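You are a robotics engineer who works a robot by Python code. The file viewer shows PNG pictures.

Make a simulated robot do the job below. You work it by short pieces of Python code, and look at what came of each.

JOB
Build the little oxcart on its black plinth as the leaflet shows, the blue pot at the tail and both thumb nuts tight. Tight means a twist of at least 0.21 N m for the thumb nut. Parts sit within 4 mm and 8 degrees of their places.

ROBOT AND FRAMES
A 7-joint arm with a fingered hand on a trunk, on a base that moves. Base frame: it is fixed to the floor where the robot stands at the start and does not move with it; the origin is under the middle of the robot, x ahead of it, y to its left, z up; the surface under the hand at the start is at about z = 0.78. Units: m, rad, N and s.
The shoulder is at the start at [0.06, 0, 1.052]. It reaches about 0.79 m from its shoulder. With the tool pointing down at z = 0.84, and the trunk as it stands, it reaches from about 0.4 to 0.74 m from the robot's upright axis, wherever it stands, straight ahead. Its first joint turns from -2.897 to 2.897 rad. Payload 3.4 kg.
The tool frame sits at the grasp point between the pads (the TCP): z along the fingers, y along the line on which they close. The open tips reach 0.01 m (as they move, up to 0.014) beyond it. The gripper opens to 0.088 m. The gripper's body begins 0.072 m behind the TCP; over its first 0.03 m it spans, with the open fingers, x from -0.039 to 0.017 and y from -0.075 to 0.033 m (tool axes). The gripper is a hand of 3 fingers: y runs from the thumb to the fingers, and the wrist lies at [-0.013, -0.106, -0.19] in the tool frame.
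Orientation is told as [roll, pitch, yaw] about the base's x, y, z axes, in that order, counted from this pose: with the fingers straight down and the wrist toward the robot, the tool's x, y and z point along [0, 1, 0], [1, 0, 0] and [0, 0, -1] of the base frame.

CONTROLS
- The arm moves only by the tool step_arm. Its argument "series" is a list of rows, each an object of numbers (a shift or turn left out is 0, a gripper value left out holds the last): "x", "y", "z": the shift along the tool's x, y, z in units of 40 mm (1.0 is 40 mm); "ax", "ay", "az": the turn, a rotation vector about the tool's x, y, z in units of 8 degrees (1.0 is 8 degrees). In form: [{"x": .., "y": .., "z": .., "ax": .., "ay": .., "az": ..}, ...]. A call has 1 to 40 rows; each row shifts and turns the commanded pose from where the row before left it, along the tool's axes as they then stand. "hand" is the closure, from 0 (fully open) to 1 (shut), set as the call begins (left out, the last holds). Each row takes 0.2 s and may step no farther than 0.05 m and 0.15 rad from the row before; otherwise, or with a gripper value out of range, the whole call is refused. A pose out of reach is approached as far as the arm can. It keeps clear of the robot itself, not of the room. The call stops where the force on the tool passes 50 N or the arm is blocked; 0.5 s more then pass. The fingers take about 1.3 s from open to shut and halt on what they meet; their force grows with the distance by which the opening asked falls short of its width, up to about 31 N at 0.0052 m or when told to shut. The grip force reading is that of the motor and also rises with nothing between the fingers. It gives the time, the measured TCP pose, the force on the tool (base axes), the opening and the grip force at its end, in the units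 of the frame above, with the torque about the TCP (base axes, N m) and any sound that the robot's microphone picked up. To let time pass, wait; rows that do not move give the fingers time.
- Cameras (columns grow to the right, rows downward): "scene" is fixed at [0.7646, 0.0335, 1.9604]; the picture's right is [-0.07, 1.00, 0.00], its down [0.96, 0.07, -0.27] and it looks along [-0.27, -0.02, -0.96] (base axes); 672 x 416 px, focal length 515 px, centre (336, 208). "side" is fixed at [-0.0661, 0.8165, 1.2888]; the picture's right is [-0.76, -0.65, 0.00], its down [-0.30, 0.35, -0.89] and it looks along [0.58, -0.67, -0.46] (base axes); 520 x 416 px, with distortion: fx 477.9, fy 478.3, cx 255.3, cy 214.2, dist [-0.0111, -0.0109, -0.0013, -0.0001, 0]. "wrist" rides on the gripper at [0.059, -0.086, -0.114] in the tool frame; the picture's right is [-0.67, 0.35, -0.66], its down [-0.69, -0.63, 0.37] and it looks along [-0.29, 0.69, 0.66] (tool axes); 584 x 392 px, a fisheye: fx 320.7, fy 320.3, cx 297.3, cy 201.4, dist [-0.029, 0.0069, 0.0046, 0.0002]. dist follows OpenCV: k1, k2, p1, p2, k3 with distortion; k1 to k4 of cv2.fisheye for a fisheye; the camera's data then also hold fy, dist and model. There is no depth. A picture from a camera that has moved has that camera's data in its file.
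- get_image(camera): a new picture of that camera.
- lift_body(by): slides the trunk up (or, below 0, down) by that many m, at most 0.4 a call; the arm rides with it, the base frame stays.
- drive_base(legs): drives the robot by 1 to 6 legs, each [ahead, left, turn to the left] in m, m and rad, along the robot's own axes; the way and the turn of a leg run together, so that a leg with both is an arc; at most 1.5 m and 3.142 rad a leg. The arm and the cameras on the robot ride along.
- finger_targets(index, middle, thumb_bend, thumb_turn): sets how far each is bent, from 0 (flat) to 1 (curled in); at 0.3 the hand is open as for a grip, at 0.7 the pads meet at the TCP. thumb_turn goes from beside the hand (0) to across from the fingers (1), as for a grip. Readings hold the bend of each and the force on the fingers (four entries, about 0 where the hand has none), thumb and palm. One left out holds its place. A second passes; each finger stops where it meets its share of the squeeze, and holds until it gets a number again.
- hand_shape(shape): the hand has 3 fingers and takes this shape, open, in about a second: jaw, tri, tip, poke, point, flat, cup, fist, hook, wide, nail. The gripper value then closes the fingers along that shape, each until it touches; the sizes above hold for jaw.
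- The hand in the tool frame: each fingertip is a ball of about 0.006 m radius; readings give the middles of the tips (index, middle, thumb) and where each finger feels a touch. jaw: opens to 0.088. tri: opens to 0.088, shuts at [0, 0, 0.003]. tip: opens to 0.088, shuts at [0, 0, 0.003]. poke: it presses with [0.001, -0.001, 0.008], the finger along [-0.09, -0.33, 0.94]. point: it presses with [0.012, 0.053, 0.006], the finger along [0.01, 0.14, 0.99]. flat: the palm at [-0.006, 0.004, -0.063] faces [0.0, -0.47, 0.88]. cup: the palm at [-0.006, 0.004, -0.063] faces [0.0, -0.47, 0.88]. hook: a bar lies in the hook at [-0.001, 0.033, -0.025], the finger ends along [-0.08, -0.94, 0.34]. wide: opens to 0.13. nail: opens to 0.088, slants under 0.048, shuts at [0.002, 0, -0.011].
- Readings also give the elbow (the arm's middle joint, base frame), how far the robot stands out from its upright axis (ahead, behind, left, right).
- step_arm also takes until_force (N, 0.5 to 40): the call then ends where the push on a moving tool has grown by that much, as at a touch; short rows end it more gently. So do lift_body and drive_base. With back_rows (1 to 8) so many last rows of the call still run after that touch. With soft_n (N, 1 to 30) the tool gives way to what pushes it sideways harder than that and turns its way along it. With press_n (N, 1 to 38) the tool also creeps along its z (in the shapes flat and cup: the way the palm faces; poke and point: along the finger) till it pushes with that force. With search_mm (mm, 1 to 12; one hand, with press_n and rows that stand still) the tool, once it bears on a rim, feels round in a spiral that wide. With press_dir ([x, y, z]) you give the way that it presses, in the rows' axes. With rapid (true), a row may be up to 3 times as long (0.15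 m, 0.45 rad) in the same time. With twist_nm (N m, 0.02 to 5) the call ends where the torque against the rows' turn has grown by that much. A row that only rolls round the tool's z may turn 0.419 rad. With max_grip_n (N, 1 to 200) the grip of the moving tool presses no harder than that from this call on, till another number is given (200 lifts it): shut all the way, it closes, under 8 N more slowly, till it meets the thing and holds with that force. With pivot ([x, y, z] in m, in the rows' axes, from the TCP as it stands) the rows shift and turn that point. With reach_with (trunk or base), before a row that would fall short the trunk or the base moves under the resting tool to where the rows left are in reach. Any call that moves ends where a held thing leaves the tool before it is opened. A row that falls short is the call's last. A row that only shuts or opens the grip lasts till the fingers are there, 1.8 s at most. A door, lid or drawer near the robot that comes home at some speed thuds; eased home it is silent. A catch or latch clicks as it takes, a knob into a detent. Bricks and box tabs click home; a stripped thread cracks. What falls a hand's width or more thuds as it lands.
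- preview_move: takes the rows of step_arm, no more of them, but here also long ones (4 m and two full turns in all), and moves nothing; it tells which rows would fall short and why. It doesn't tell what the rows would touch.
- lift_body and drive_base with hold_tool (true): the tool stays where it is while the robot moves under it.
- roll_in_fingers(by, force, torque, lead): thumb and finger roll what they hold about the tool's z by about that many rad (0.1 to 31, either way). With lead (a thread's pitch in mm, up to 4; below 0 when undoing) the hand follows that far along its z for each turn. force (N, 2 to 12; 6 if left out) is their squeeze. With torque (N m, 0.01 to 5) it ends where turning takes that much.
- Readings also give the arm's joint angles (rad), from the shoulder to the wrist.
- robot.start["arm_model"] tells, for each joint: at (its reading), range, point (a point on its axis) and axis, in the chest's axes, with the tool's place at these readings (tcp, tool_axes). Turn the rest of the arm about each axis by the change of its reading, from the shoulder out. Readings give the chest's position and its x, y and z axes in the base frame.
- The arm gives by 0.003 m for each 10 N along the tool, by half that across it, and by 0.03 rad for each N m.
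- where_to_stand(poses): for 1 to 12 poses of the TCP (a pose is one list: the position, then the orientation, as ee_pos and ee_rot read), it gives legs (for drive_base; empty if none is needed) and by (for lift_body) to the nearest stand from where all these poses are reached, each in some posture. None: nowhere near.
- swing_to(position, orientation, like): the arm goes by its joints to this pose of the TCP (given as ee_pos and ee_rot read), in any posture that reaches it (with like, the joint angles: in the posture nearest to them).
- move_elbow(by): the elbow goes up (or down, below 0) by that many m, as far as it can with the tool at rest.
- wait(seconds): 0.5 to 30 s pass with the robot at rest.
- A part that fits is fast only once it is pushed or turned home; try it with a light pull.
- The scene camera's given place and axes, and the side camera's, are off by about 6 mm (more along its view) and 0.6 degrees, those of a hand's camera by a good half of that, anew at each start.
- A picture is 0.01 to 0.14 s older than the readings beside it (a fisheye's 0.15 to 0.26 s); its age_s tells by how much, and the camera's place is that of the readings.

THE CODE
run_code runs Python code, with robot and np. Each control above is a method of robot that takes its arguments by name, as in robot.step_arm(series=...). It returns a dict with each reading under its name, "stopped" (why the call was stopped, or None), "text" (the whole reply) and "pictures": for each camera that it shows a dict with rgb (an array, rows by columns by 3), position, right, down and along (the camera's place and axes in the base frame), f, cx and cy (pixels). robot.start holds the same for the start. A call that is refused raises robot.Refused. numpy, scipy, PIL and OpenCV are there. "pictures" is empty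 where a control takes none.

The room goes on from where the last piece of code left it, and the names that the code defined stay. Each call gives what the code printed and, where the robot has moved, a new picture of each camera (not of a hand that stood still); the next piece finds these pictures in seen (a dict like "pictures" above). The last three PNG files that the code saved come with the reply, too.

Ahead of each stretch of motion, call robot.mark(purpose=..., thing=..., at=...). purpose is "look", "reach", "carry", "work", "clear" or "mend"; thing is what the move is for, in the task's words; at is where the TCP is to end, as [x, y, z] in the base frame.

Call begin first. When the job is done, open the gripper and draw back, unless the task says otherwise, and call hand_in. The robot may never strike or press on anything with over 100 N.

Request:
begin()

```text
The code runs in /workdir/runs/start0.
time_s: 0.0
ee_pos: [0.4069, 0.1193, 1.0275]
ee_rot: [-0.001, -0.001, 0.0]
contact_force: [0.1, -0.5, -0.1]
torque: [-0.02, 0.0, -0.02]
finger_gap: 0.0874
grip_force: 0.1
shape: jaw
bend: [0.3, 0.3, 0.3, 0.97]
finger forces: [0.0, 0.0, 0.0, 0.0, 0.0, 0.0]
fingertips: [[0.005, 0.0494, 0.0016], [-0.0085, 0.0497, 0.0035], [0.0005, -0.051, 0.0006]]
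joint angles: [0.033, -0.288, 0.389, 2.251, -0.218, 0.56, 0.527]
elbow: [0.0195, 0.0148, 1.3108]
trunk travel left (down, up): [-0.525, 0.065]
robot x, y, heading: [-0.0026, 0.0025, 0.001]
stands out: [0.47, 0.245, 0.238, 0.236]
chest position: [-0.0007, 0.0004, 1.0516]
chest axes: [[1.0, 0.0, 0.0006], [0.0, 1.0, -0.0007], [-0.0006, 0.0007, 1.0]]
at 0 s; pictures: scene, wrist, side
```

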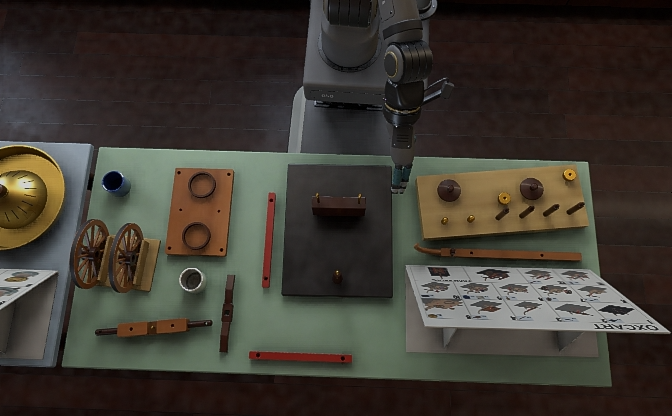

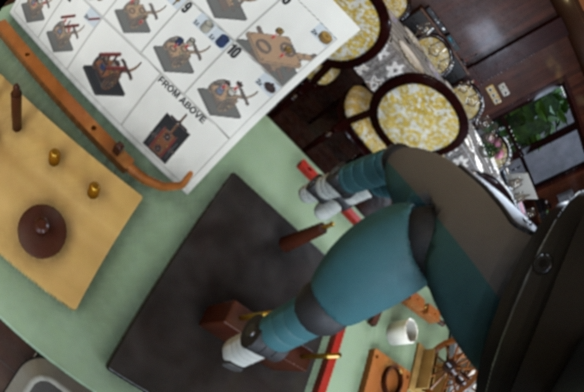

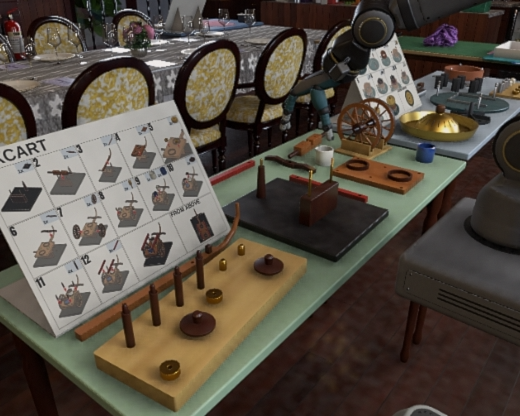

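```python
import numpy as np, cv2
from PIL import Image
print(robot.start.keys())
for k,v in robot.start['pictures'].items():
    print(k, {a:(b if a!='rgb' else b.shape) for a,b in v.items()})
print(robot.start['arm_model'])
def up(img,box,s,name,interp=Image.LANCZOS):
    im=Image.fromarray(img).crop(box); im=im.resize((int(im.width*s),int(im.height*s)),interp); im.save(name); return im
P=robot.start['pictures']
up(P['side']['rgb'],(0,90,250,350),5,'a.png')
up(P['scene']['rgb'],(50,130,400,400),4,'b.png')
up(P['scene']['rgb'],(380,130,672,400),4.5,'c.png')
```

```text
dict_keys(['stopped', 'text', 'time_s', 'ee_pos', 'ee_rot', 'contact_force', 'torque', 'finger_gap', 'grip_force', 'shape', 'bend', 'finger forces', 'fingertips', 'joint angles', 'elbow', 'trunk travel left (down, up)', 'robot x, y, heading', 'stands out', 'chest position', 'chest axes', 'pictures', 'arm_model'])
scene {'position': array([0.7646, 0.0335, 1.9604]), 'right': array([-0.0715,  0.9974,  0.    ]), 'down': array([ 0.9604,  0.0688, -0.2701]), 'along': array([-0.2694, -0.0193, -0.9628]), 'f': 515.2, 'cx': 336.0, 'cy': 208.0, 'age_s': 0.051, 'rgb': (416, 672, 3)}
wrist {'position': array([0.3209, 0.1779, 1.1411]), 'right': array([ 0.3482, -0.6689,  0.6567]), 'down': array([-0.6286, -0.6863, -0.3659]), 'along': array([ 0.6955, -0.2853, -0.6595]), 'f': 320.7, 'cx': 297.3, 'cy': 201.4, 'fy': 320.3, 'dist': array([-0.029 ,  0.0069,  0.0046,  0.0002]), 'model': 'fisheye', 'age_s': 0.221, 'rgb': (392, 584, 3)}
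side {'position': array([-0.0661,  0.8165,  1.2888]), 'right': array([-0.7588, -0.6513,  0.    ]), 'down': array([-0.2988,  0.3481, -0.8885]), 'along': array([ 0.5787, -0.6742, -0.4588]), 'f': 477.9, 'cx': 255.3, 'cy': 214.2, 'fy': 478.3, 'dist': array([-0.0111, -0.0109, -0.0013, -0.0001,  0.    ]), 'model': 'radial', 'age_s': 0.067, 'rgb': (416, 520, 3)}
{'at': [0.03264, -0.28728, 0.39008, 2.25182, -0.21834, 0.56008, 0.52622], 'range': [[-2.86234, 2.86234], [-1.46608, 2.05949], [-2.56563, 2.56563], [0.03491, 2.56563], [-2.86234, 2.86234], [-2.00713, 2.00713], [-3.00197, 3.00197]], 'point': [[0.0606, -0.0006, -0.1532], [0.0607, -0.0007, 0.0003], [0.0386, -0.0001, 0.0752], [0.0179, 0.0135, 0.259], [0.1169, 0.0479, 0.2504], [0.302, 0.1043, 0.1658], [0.3441, 0.1043, 0.1098]], 'axis': [[-0.0006, 0.0007, -1.0], [0.0327, 0.9995, 0.0007], [-0.2825, 0.0086, 0.9592], [-0.3343, 0.9364, -0.1068], [0.8764, 0.2672, -0.4006], [-0.4014, 0.8648, -0.3015], [0.6013, 0.0006, -0.799]], 'slides': [False, False, False, False, False, False, False], 'tcp': [0.4078, 0.1171, -0.0241], 'tool_axes': [[-0.0001, 1.0, 0.0006], [1.0, 0.0001, -0.0007], [-0.0007, 0.0006, -1.0]]}
at 0 s; pictures: a.png, b.png, c.png
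```

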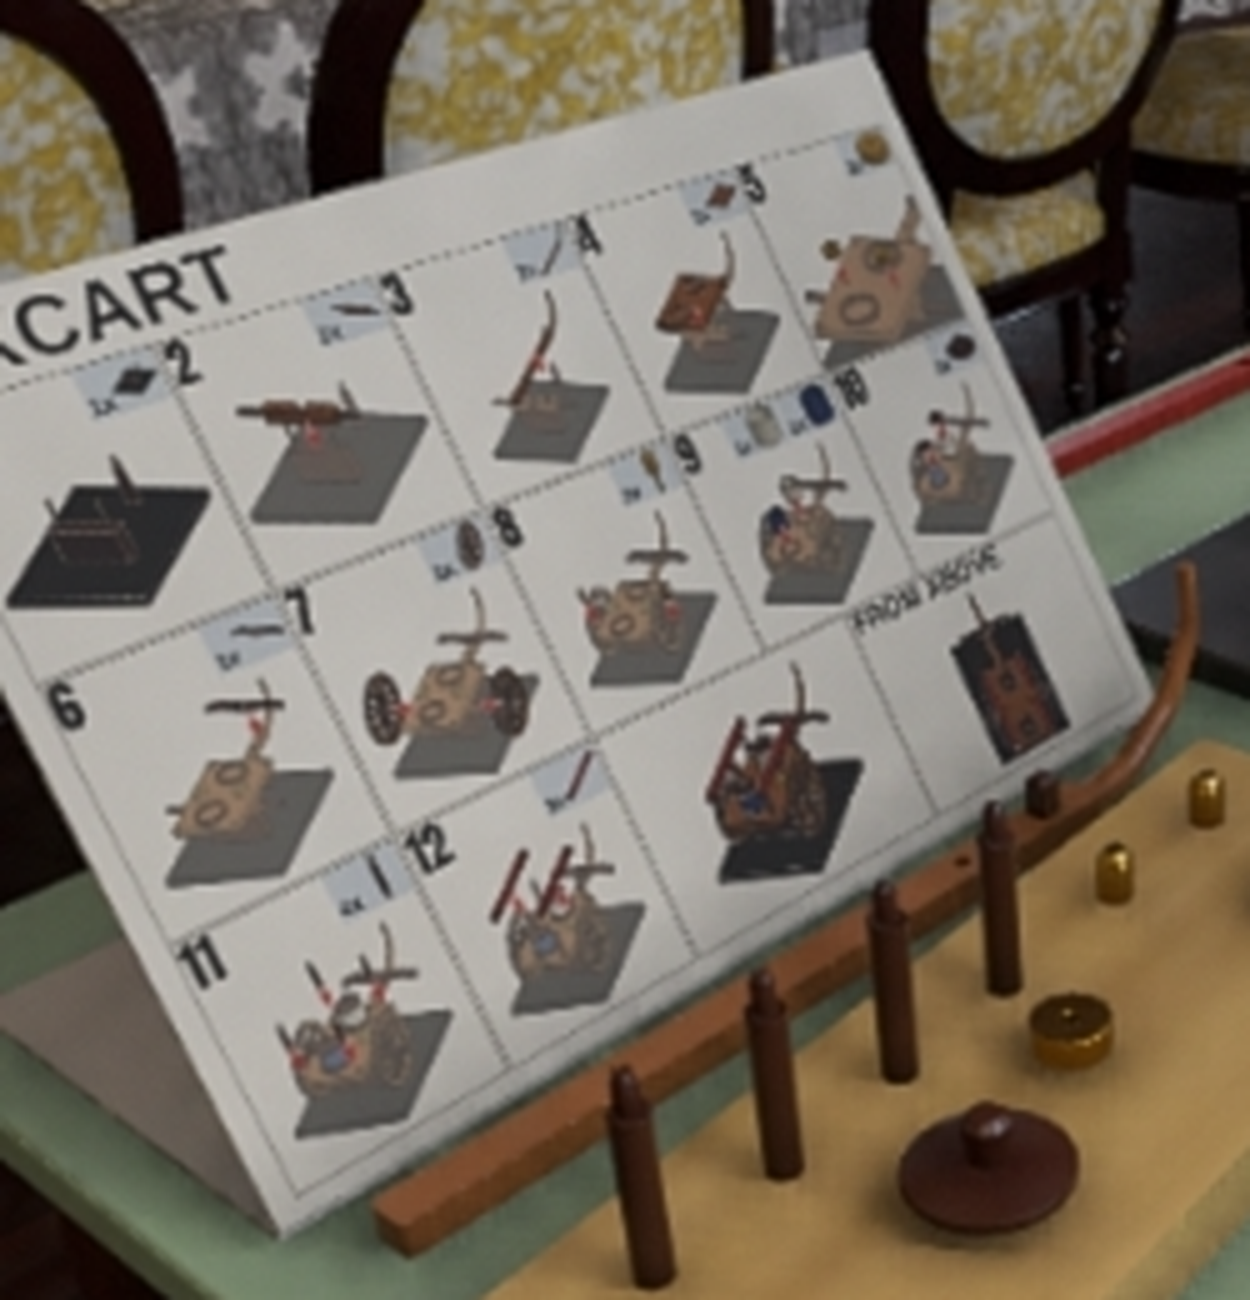

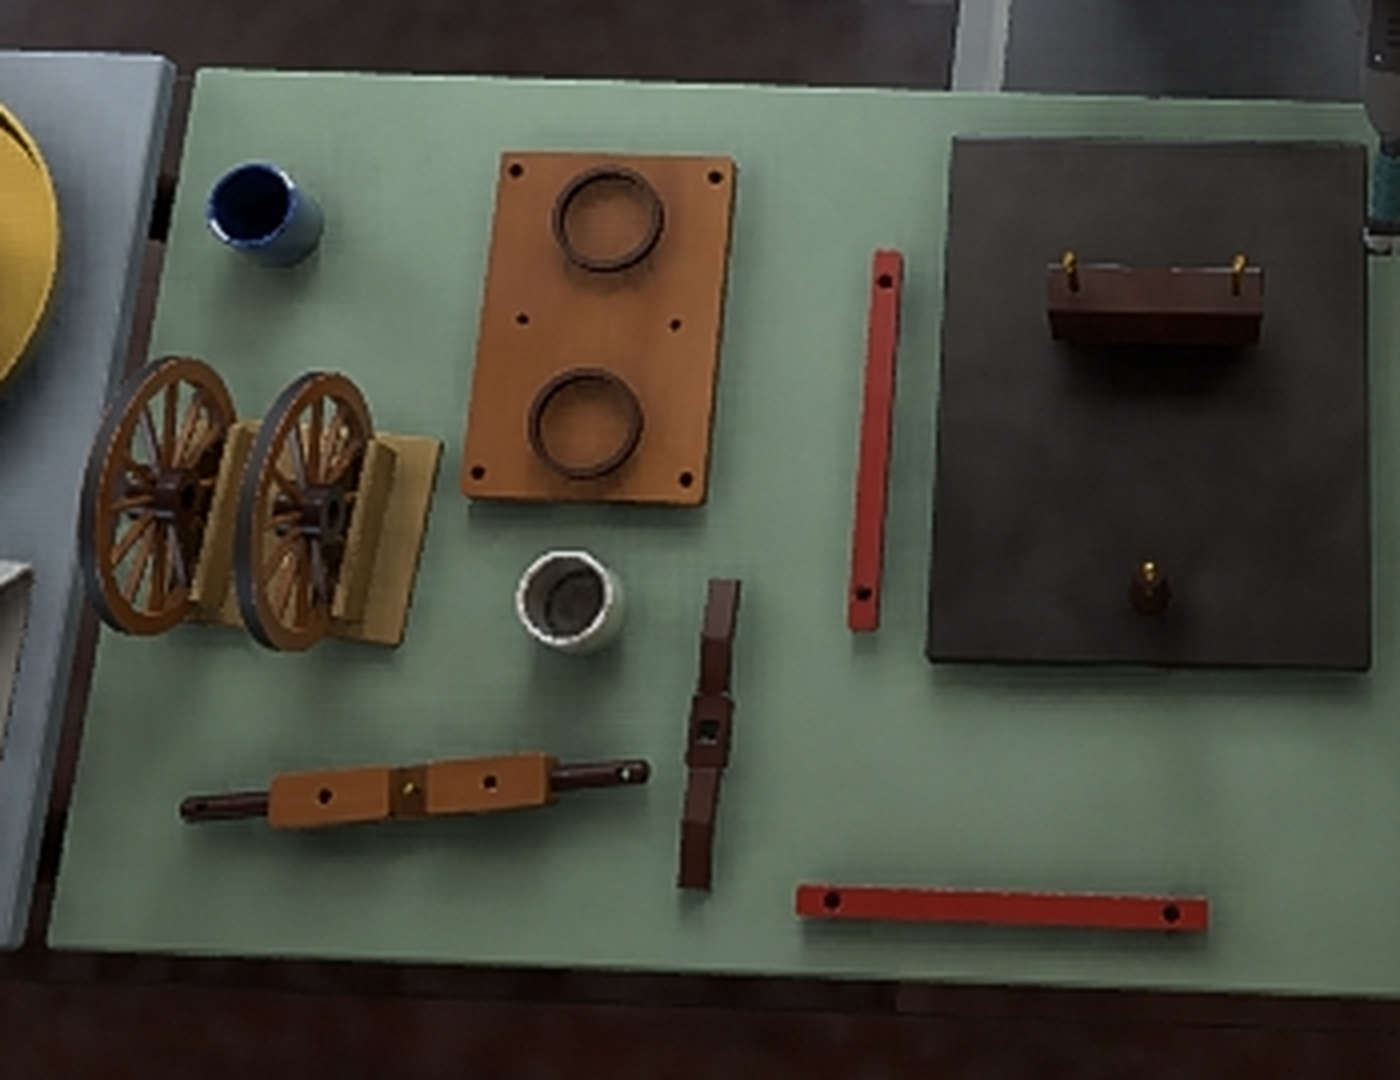

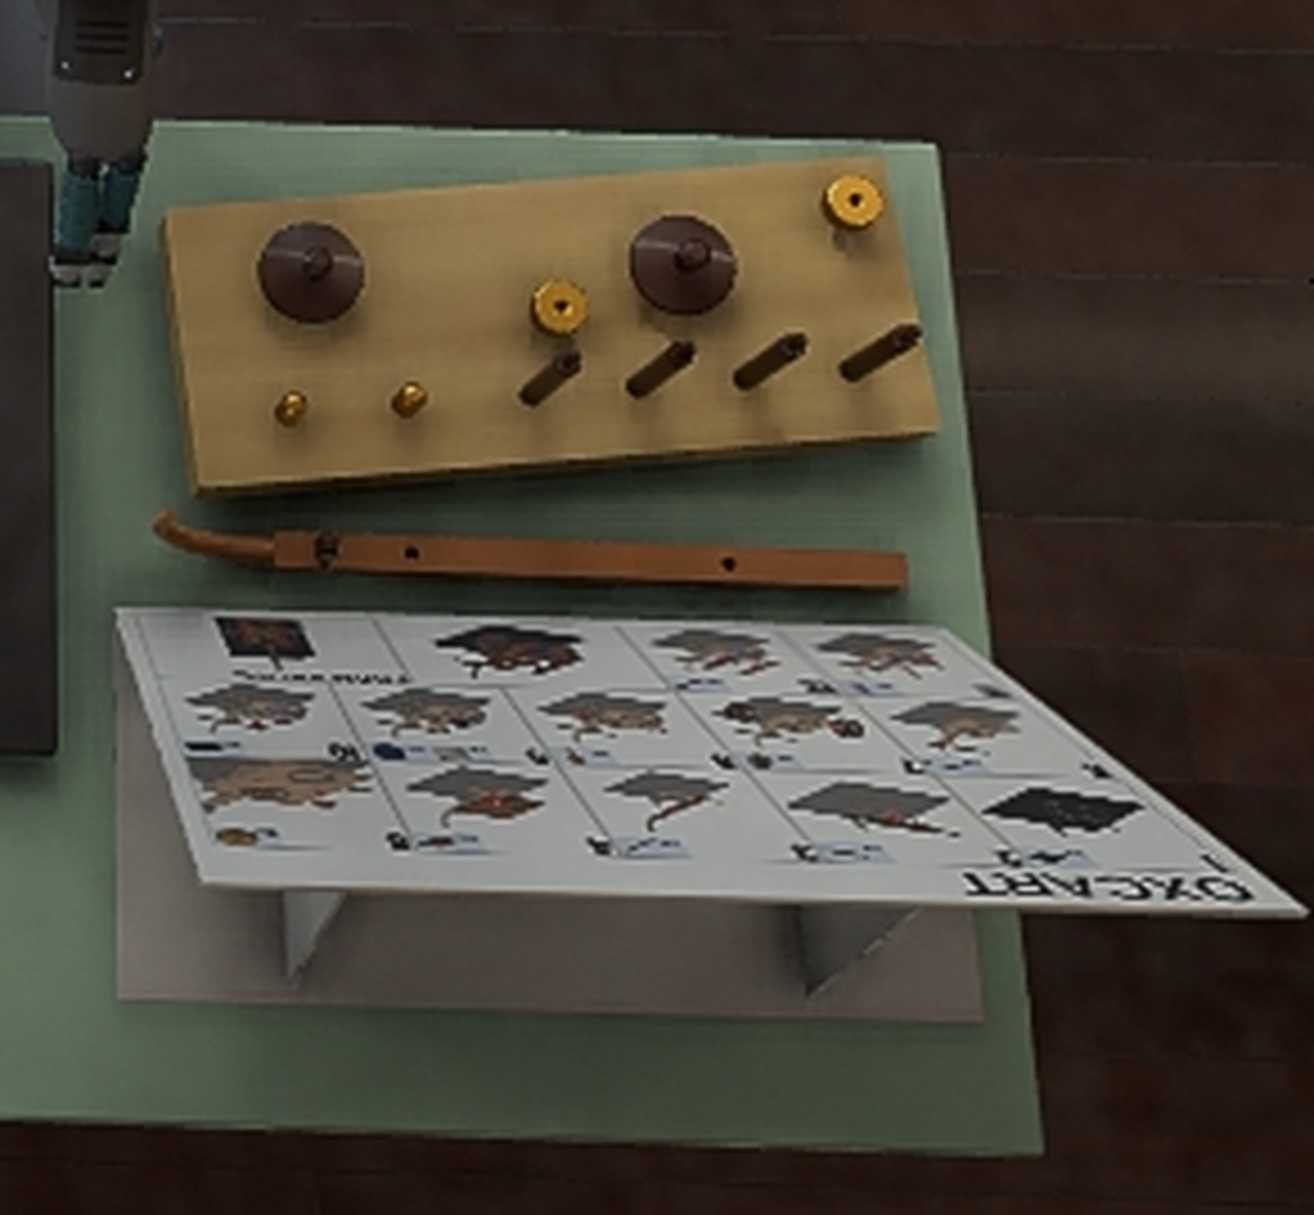

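```python
from scipy.spatial.transform import Rotation as Rot
def proj(cam,X):
    X=np.atleast_2d(np.array(X,float))-cam['position']
    x=X@cam['right'];y=X@cam['down'];z=X@cam['along']
    m=cam.get('model')
    fy=cam.get('fy',cam['f'])
    if m=='fisheye':
        r=np.hypot(x,y);th=np.arctan2(r,z);k=cam['dist']
        td=th*(1+k[0]*th**2+k[1]*th**4+k[2]*th**6+k[3]*th**8)
        s=td/np.maximum(r,1e-12);u=x*s;v=y*s
    elif m=='radial':
        a=x/z;b=y/z;k1,k2,p1,p2,k3=cam['dist'];r2=a*a+b*b
        c=1+k1*r2+k2*r2*r2+k3*r2**3
        u=a*c+2*p1*a*b+p2*(r2+2*a*a);v=b*c+p1*(r2+2*b*b)+2*p2*a*b
    else: u=x/z;v=y/z
    return np.stack([cam['cx']+cam['f']*u,cam['cy']+fy*v],1)
def ray(cam,uv):
    uv=np.atleast_2d(np.array(uv,float));fy=cam.get('fy',cam['f'])
    a=(uv[:,0]-cam['cx'])/cam['f'];b=(uv[:,1]-cam['cy'])/fy
    m=cam.get('model')
    if m=='fisheye':
        td=np.hypot(a,b);th=td.copy();k=cam['dist']
        for i in range(20): th=td/(1+k[0]*th**2+k[1]*th**4+k[2]*th**6+k[3]*th**8)
        s=np.sin(th)/np.maximum(td,1e-12);d=np.stack([a*s,b*s,np.cos(th)],1)
    elif m=='radial':
        p=cv2.undistortPoints(np.stack([a,b],1)[:,None,:],np.eye(3),np.array(cam['dist']))[:,0]
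        d=np.c_[p,np.ones(len(p))]
    else: d=np.stack([a,b,np.ones(len(a))],1)
    D=d@np.array([cam['right'],cam['down'],cam['along']])
    return D/np.linalg.norm(D,axis=1,keepdims=True)
def onz(cam,uv,z):
    D=ray(cam,uv);t=(z-cam['position'][2])/D[:,2]
    return cam['position']+D*t[:,None]
def tri(obs):
    A=np.zeros((3,3));b=np.zeros(3)
    for cam,uv in obs:
        d=ray(cam,uv)[0];M=np.eye(3)-np.outer(d,d);A+=M;b+=M@cam['position']
    X=np.linalg.solve(A,b)
    return X,[np.round(proj(c,X)[0]-np.array(uv),2) for c,uv in obs]
a=robot.get_image(camera='scene');b=robot.get_image(camera='scene')
print(a.keys(), a['time_s'] if 'time_s' in a else None)
ia=a['pictures']['scene']['rgb'].astype(float);ib=b['pictures']['scene']['rgb'].astype(float)
print(np.abs(ia-ib).mean(), np.abs(ia-P['scene']['rgb']).mean())
up(P['wrist']['rgb'],(0,0,380,260),4,'a.png')
up(P['side']['rgb'],(200,80,460,280),5.5,'b.png')
up(P['side']['rgb'],(70,200,330,416),5.5,'c.png')
```

```text
dict_keys(['stopped', 'text', 'taken', 'pictures']) None
0.799270499465812 0.7988221630799756
at 0 s; pictures: a.png, b.png, c.png
```

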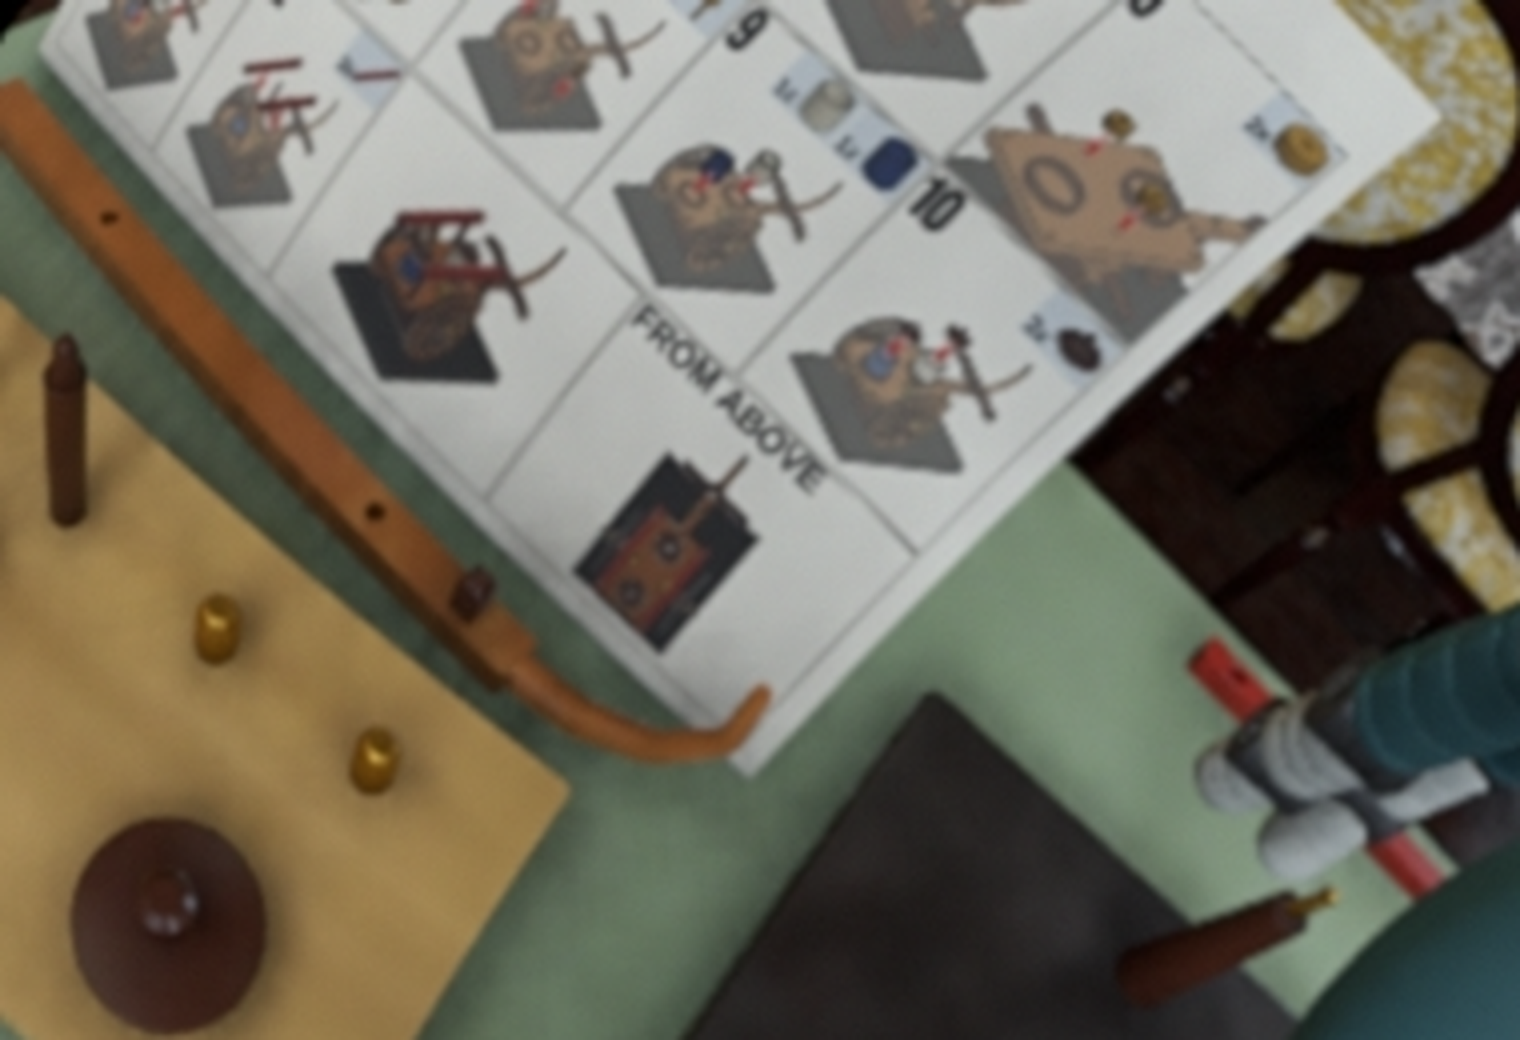

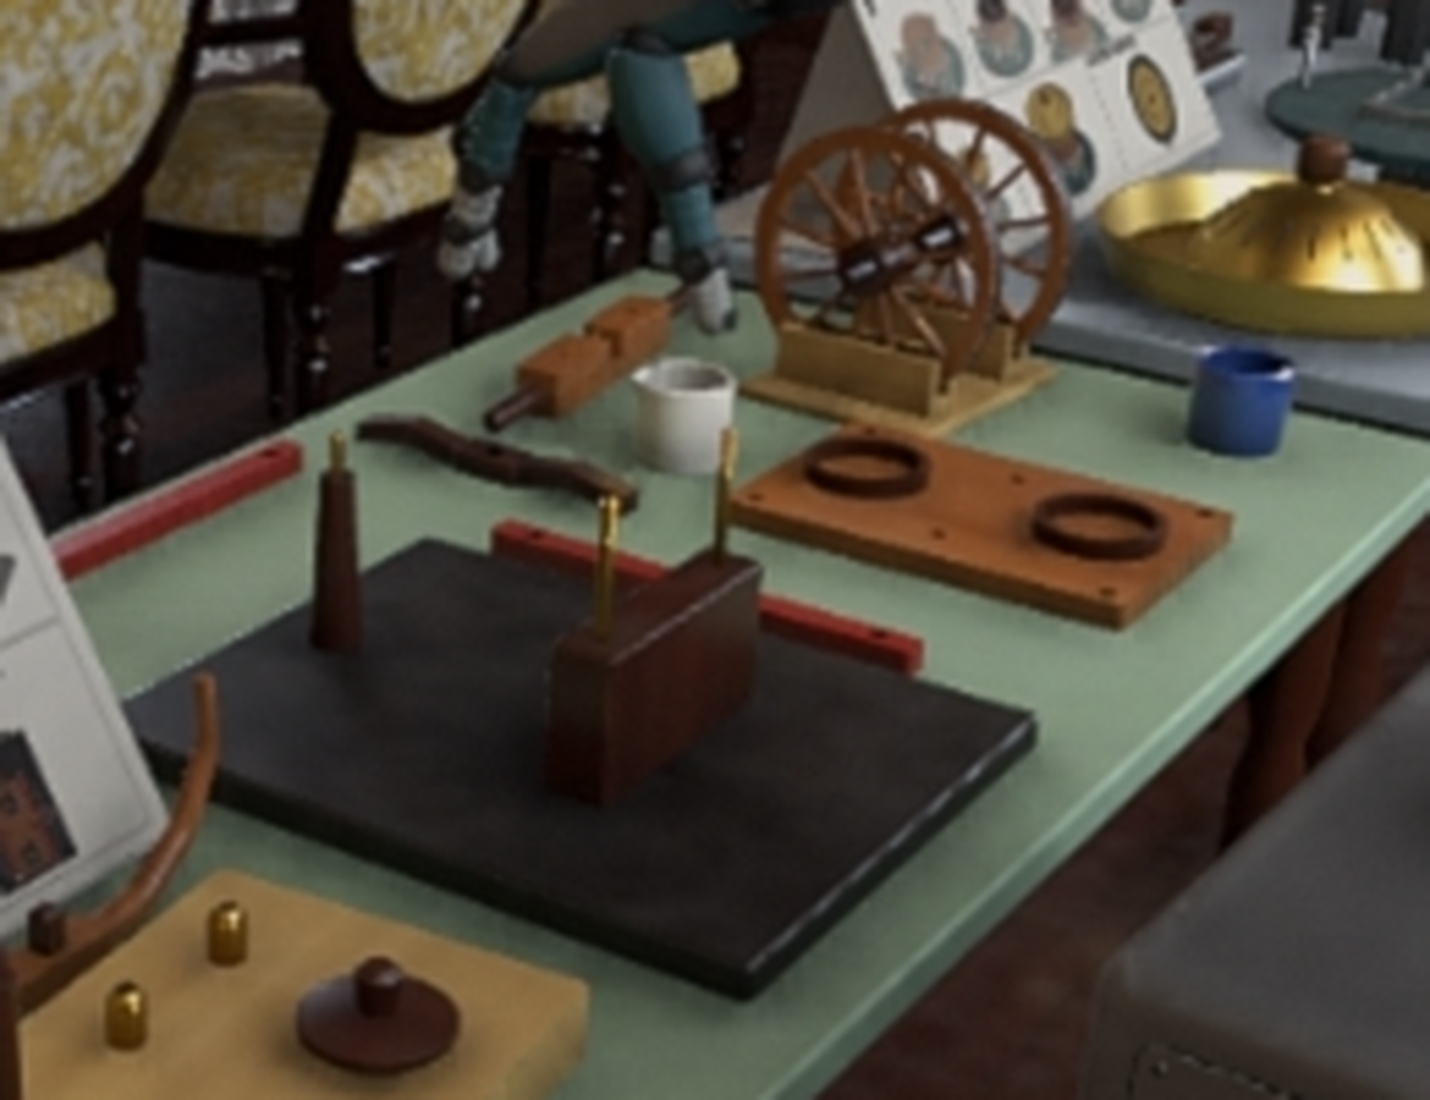

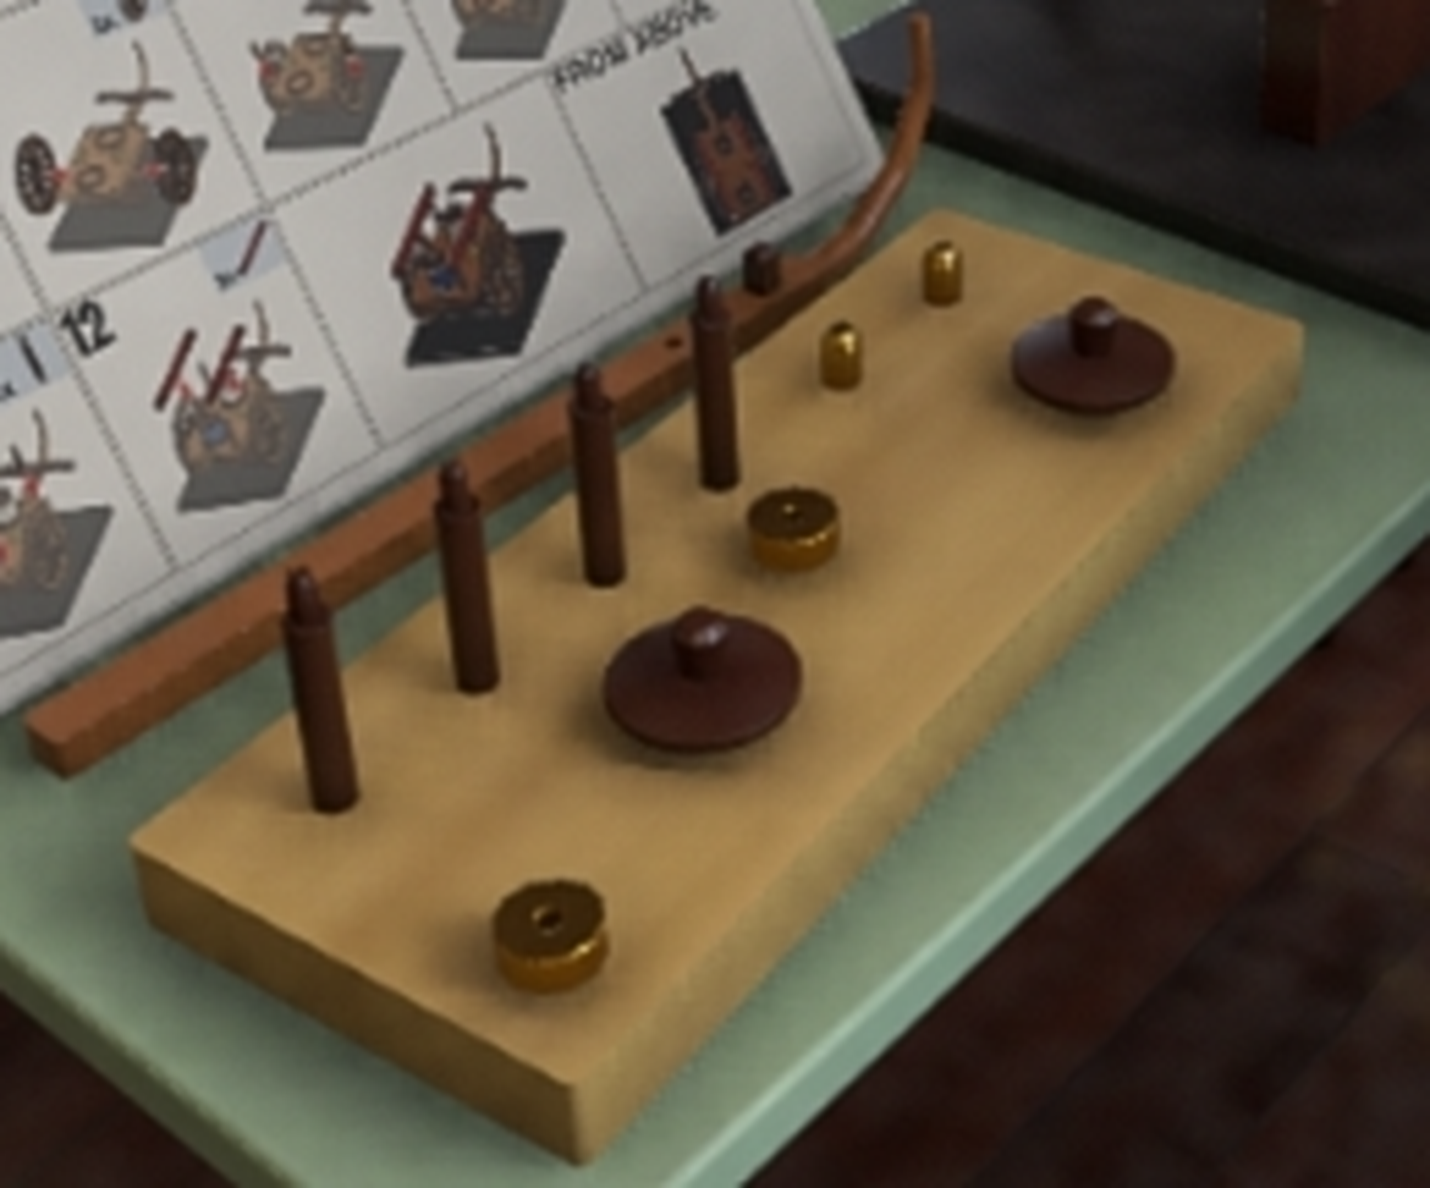

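```python
from PIL import ImageDraw
def avg(camera,n=6):
    acc=None
    for i in range(n):
        p=robot.get_image(camera=camera)['pictures'][camera]
        acc=p['rgb'].astype(float) if acc is None else acc+p['rgb']
    p=dict(p);p['f32']=acc/n;p['rgb']=np.clip(acc/n+.5,0,255).astype(np.uint8);return p
def zoom(p,box,s,name=None,gamma=0.7,step=10,pts=None,lines=None,gain=1.0):
    img=p['f32'] if 'f32' in p else p['rgb'].astype(float)
    x0,y0,x1,y1=[int(round(v)) for v in box]
    M=np.array([[s,0,-(x0-0.5)*s-0.5],[0,s,-(y0-0.5)*s-0.5]],float)
    W,H=int((x1-x0)*s),int((y1-y0)*s)
    im=cv2.warpAffine(img.astype(np.float32),M,(W,H),flags=cv2.INTER_LANCZOS4)
    im=(np.clip(im*gain/255,0,1)**gamma*255).astype(np.uint8)
    I=Image.fromarray(im);d=ImageDraw.Draw(I)
    T=lambda u,v:((u-x0+0.5)*s-0.5,(v-y0+0.5)*s-0.5)
    if step:
        for u in range((x0//step+1)*step,x1,step):
            X=T(u,0)[0];d.line([(X,0),(X,8)],fill=(255,255,0));d.text((X+2,8),str(u),fill=(255,255,0))
            for v in range((y0//step+1)*step,y1,step):
                Y=T(0,v)[1];d.line([(X-2,Y),(X+2,Y)],fill=(0,255,255));d.line([(X,Y-2),(X,Y+2)],fill=(0,255,255))
        for v in range((y0//step+1)*step,y1,step):
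            Y=T(0,v)[1];d.line([(0,Y),(8,Y)],fill=(255,255,0));d.text((10,Y-5),str(v),fill=(255,255,0))
    if pts is not None:
        for u,v in pts:
            X,Y=T(u,v);d.line([(X-5,Y),(X+5,Y)],fill=(255,0,255));d.line([(X,Y-5),(X,Y+5)],fill=(255,0,255))
    if lines is not None:
        for L in lines: d.line([T(u,v) for u,v in L],fill=(0,255,0))
    if name: I.save(name)
    return I
S0=avg('scene',10);D0=avg('side',10);W0=avg('wrist',10)
zoom(S0,(275,155,425,305),8,'a.png',gamma=0.55)
zoom(D0,(215,145,395,270),8,'b.png',gamma=0.55)
zoom(W0,(90,140,360,392),5,'c.png',gamma=0.55)
```

```text
at 0 s; pictures: a.png, b.png, c.png
```

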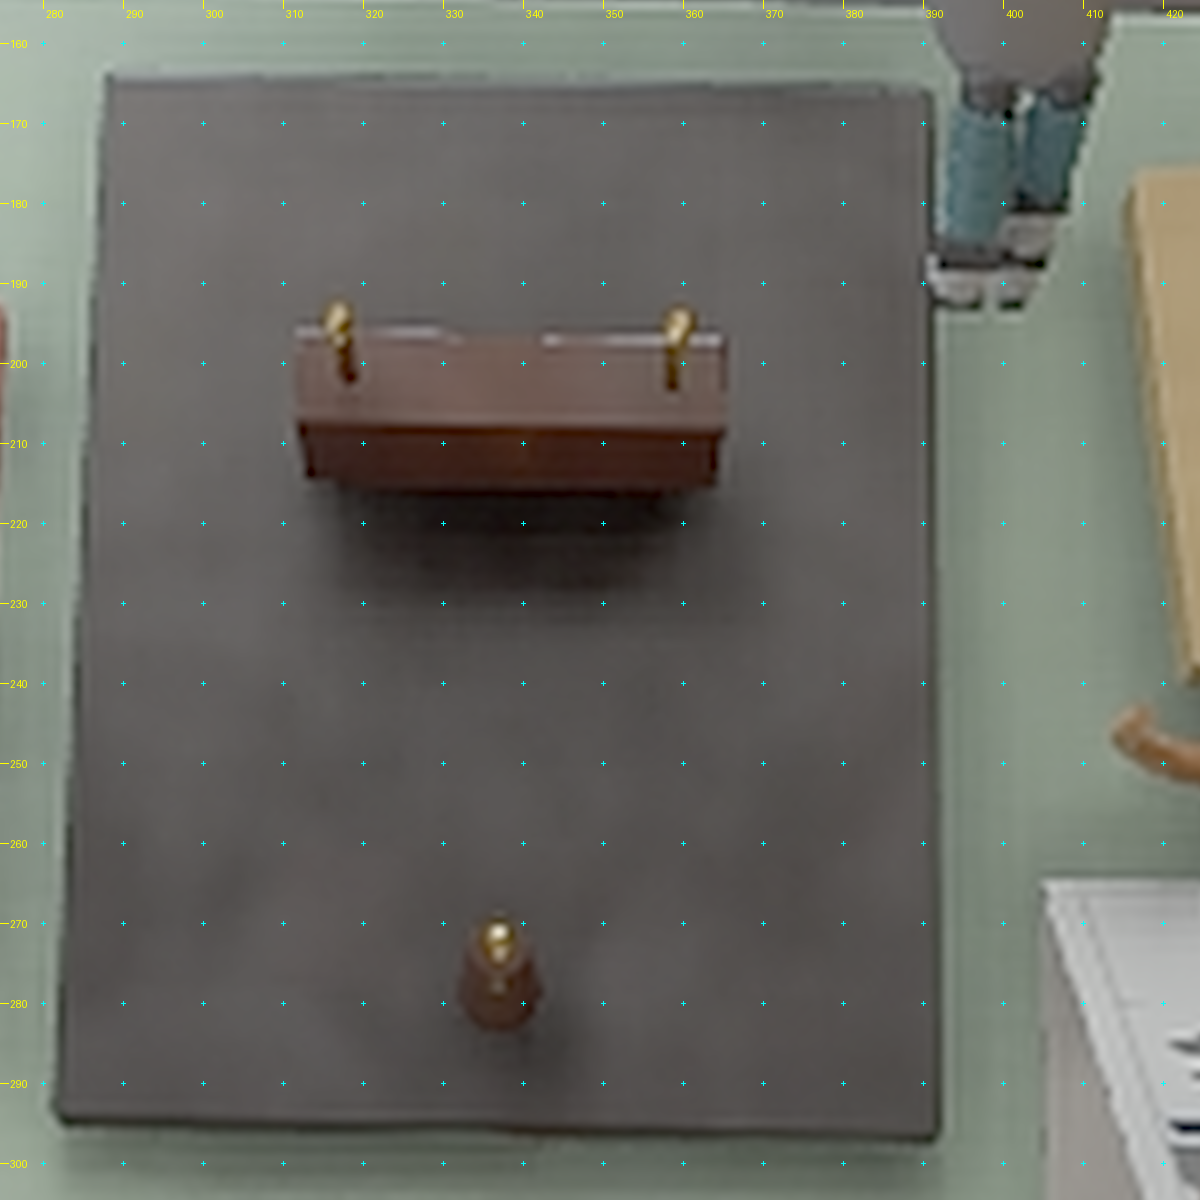

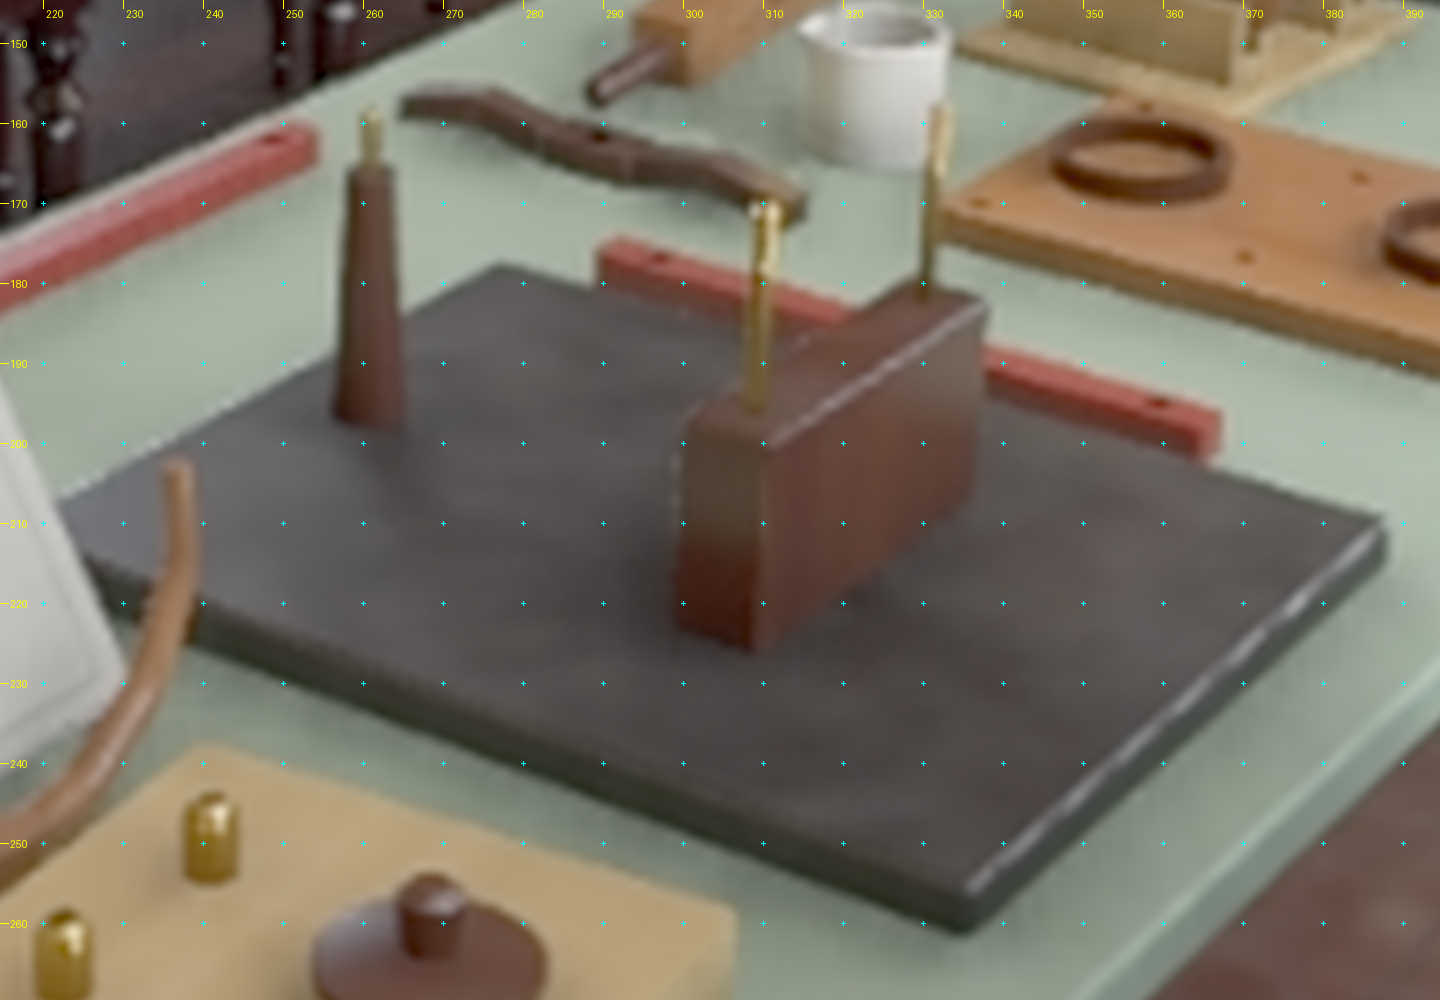

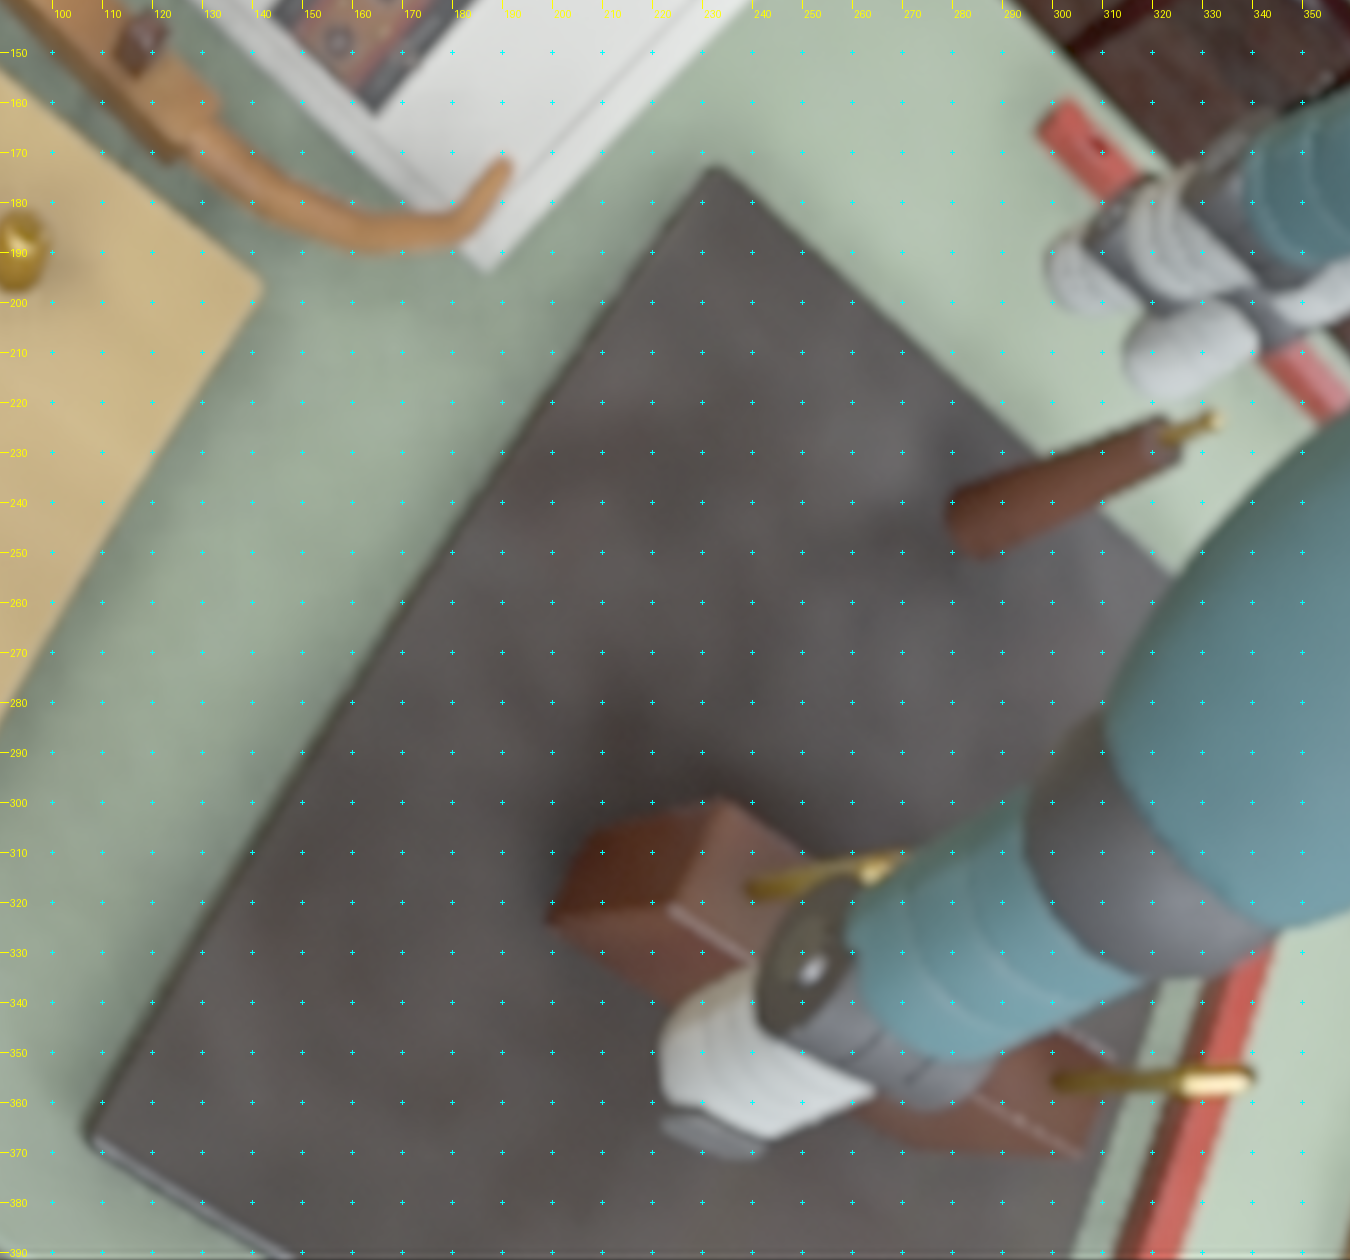

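```python
zoom(S0,(400,155,610,285),7,'a.png',gamma=0.6)
zoom(D0,(65,230,315,416),6,'b.png',gamma=0.6)
zoom(W0,(0,0,200,320),5,'c.png',gamma=0.6)
```

```text
at 0 s; pictures: a.png, b.png, c.png
```

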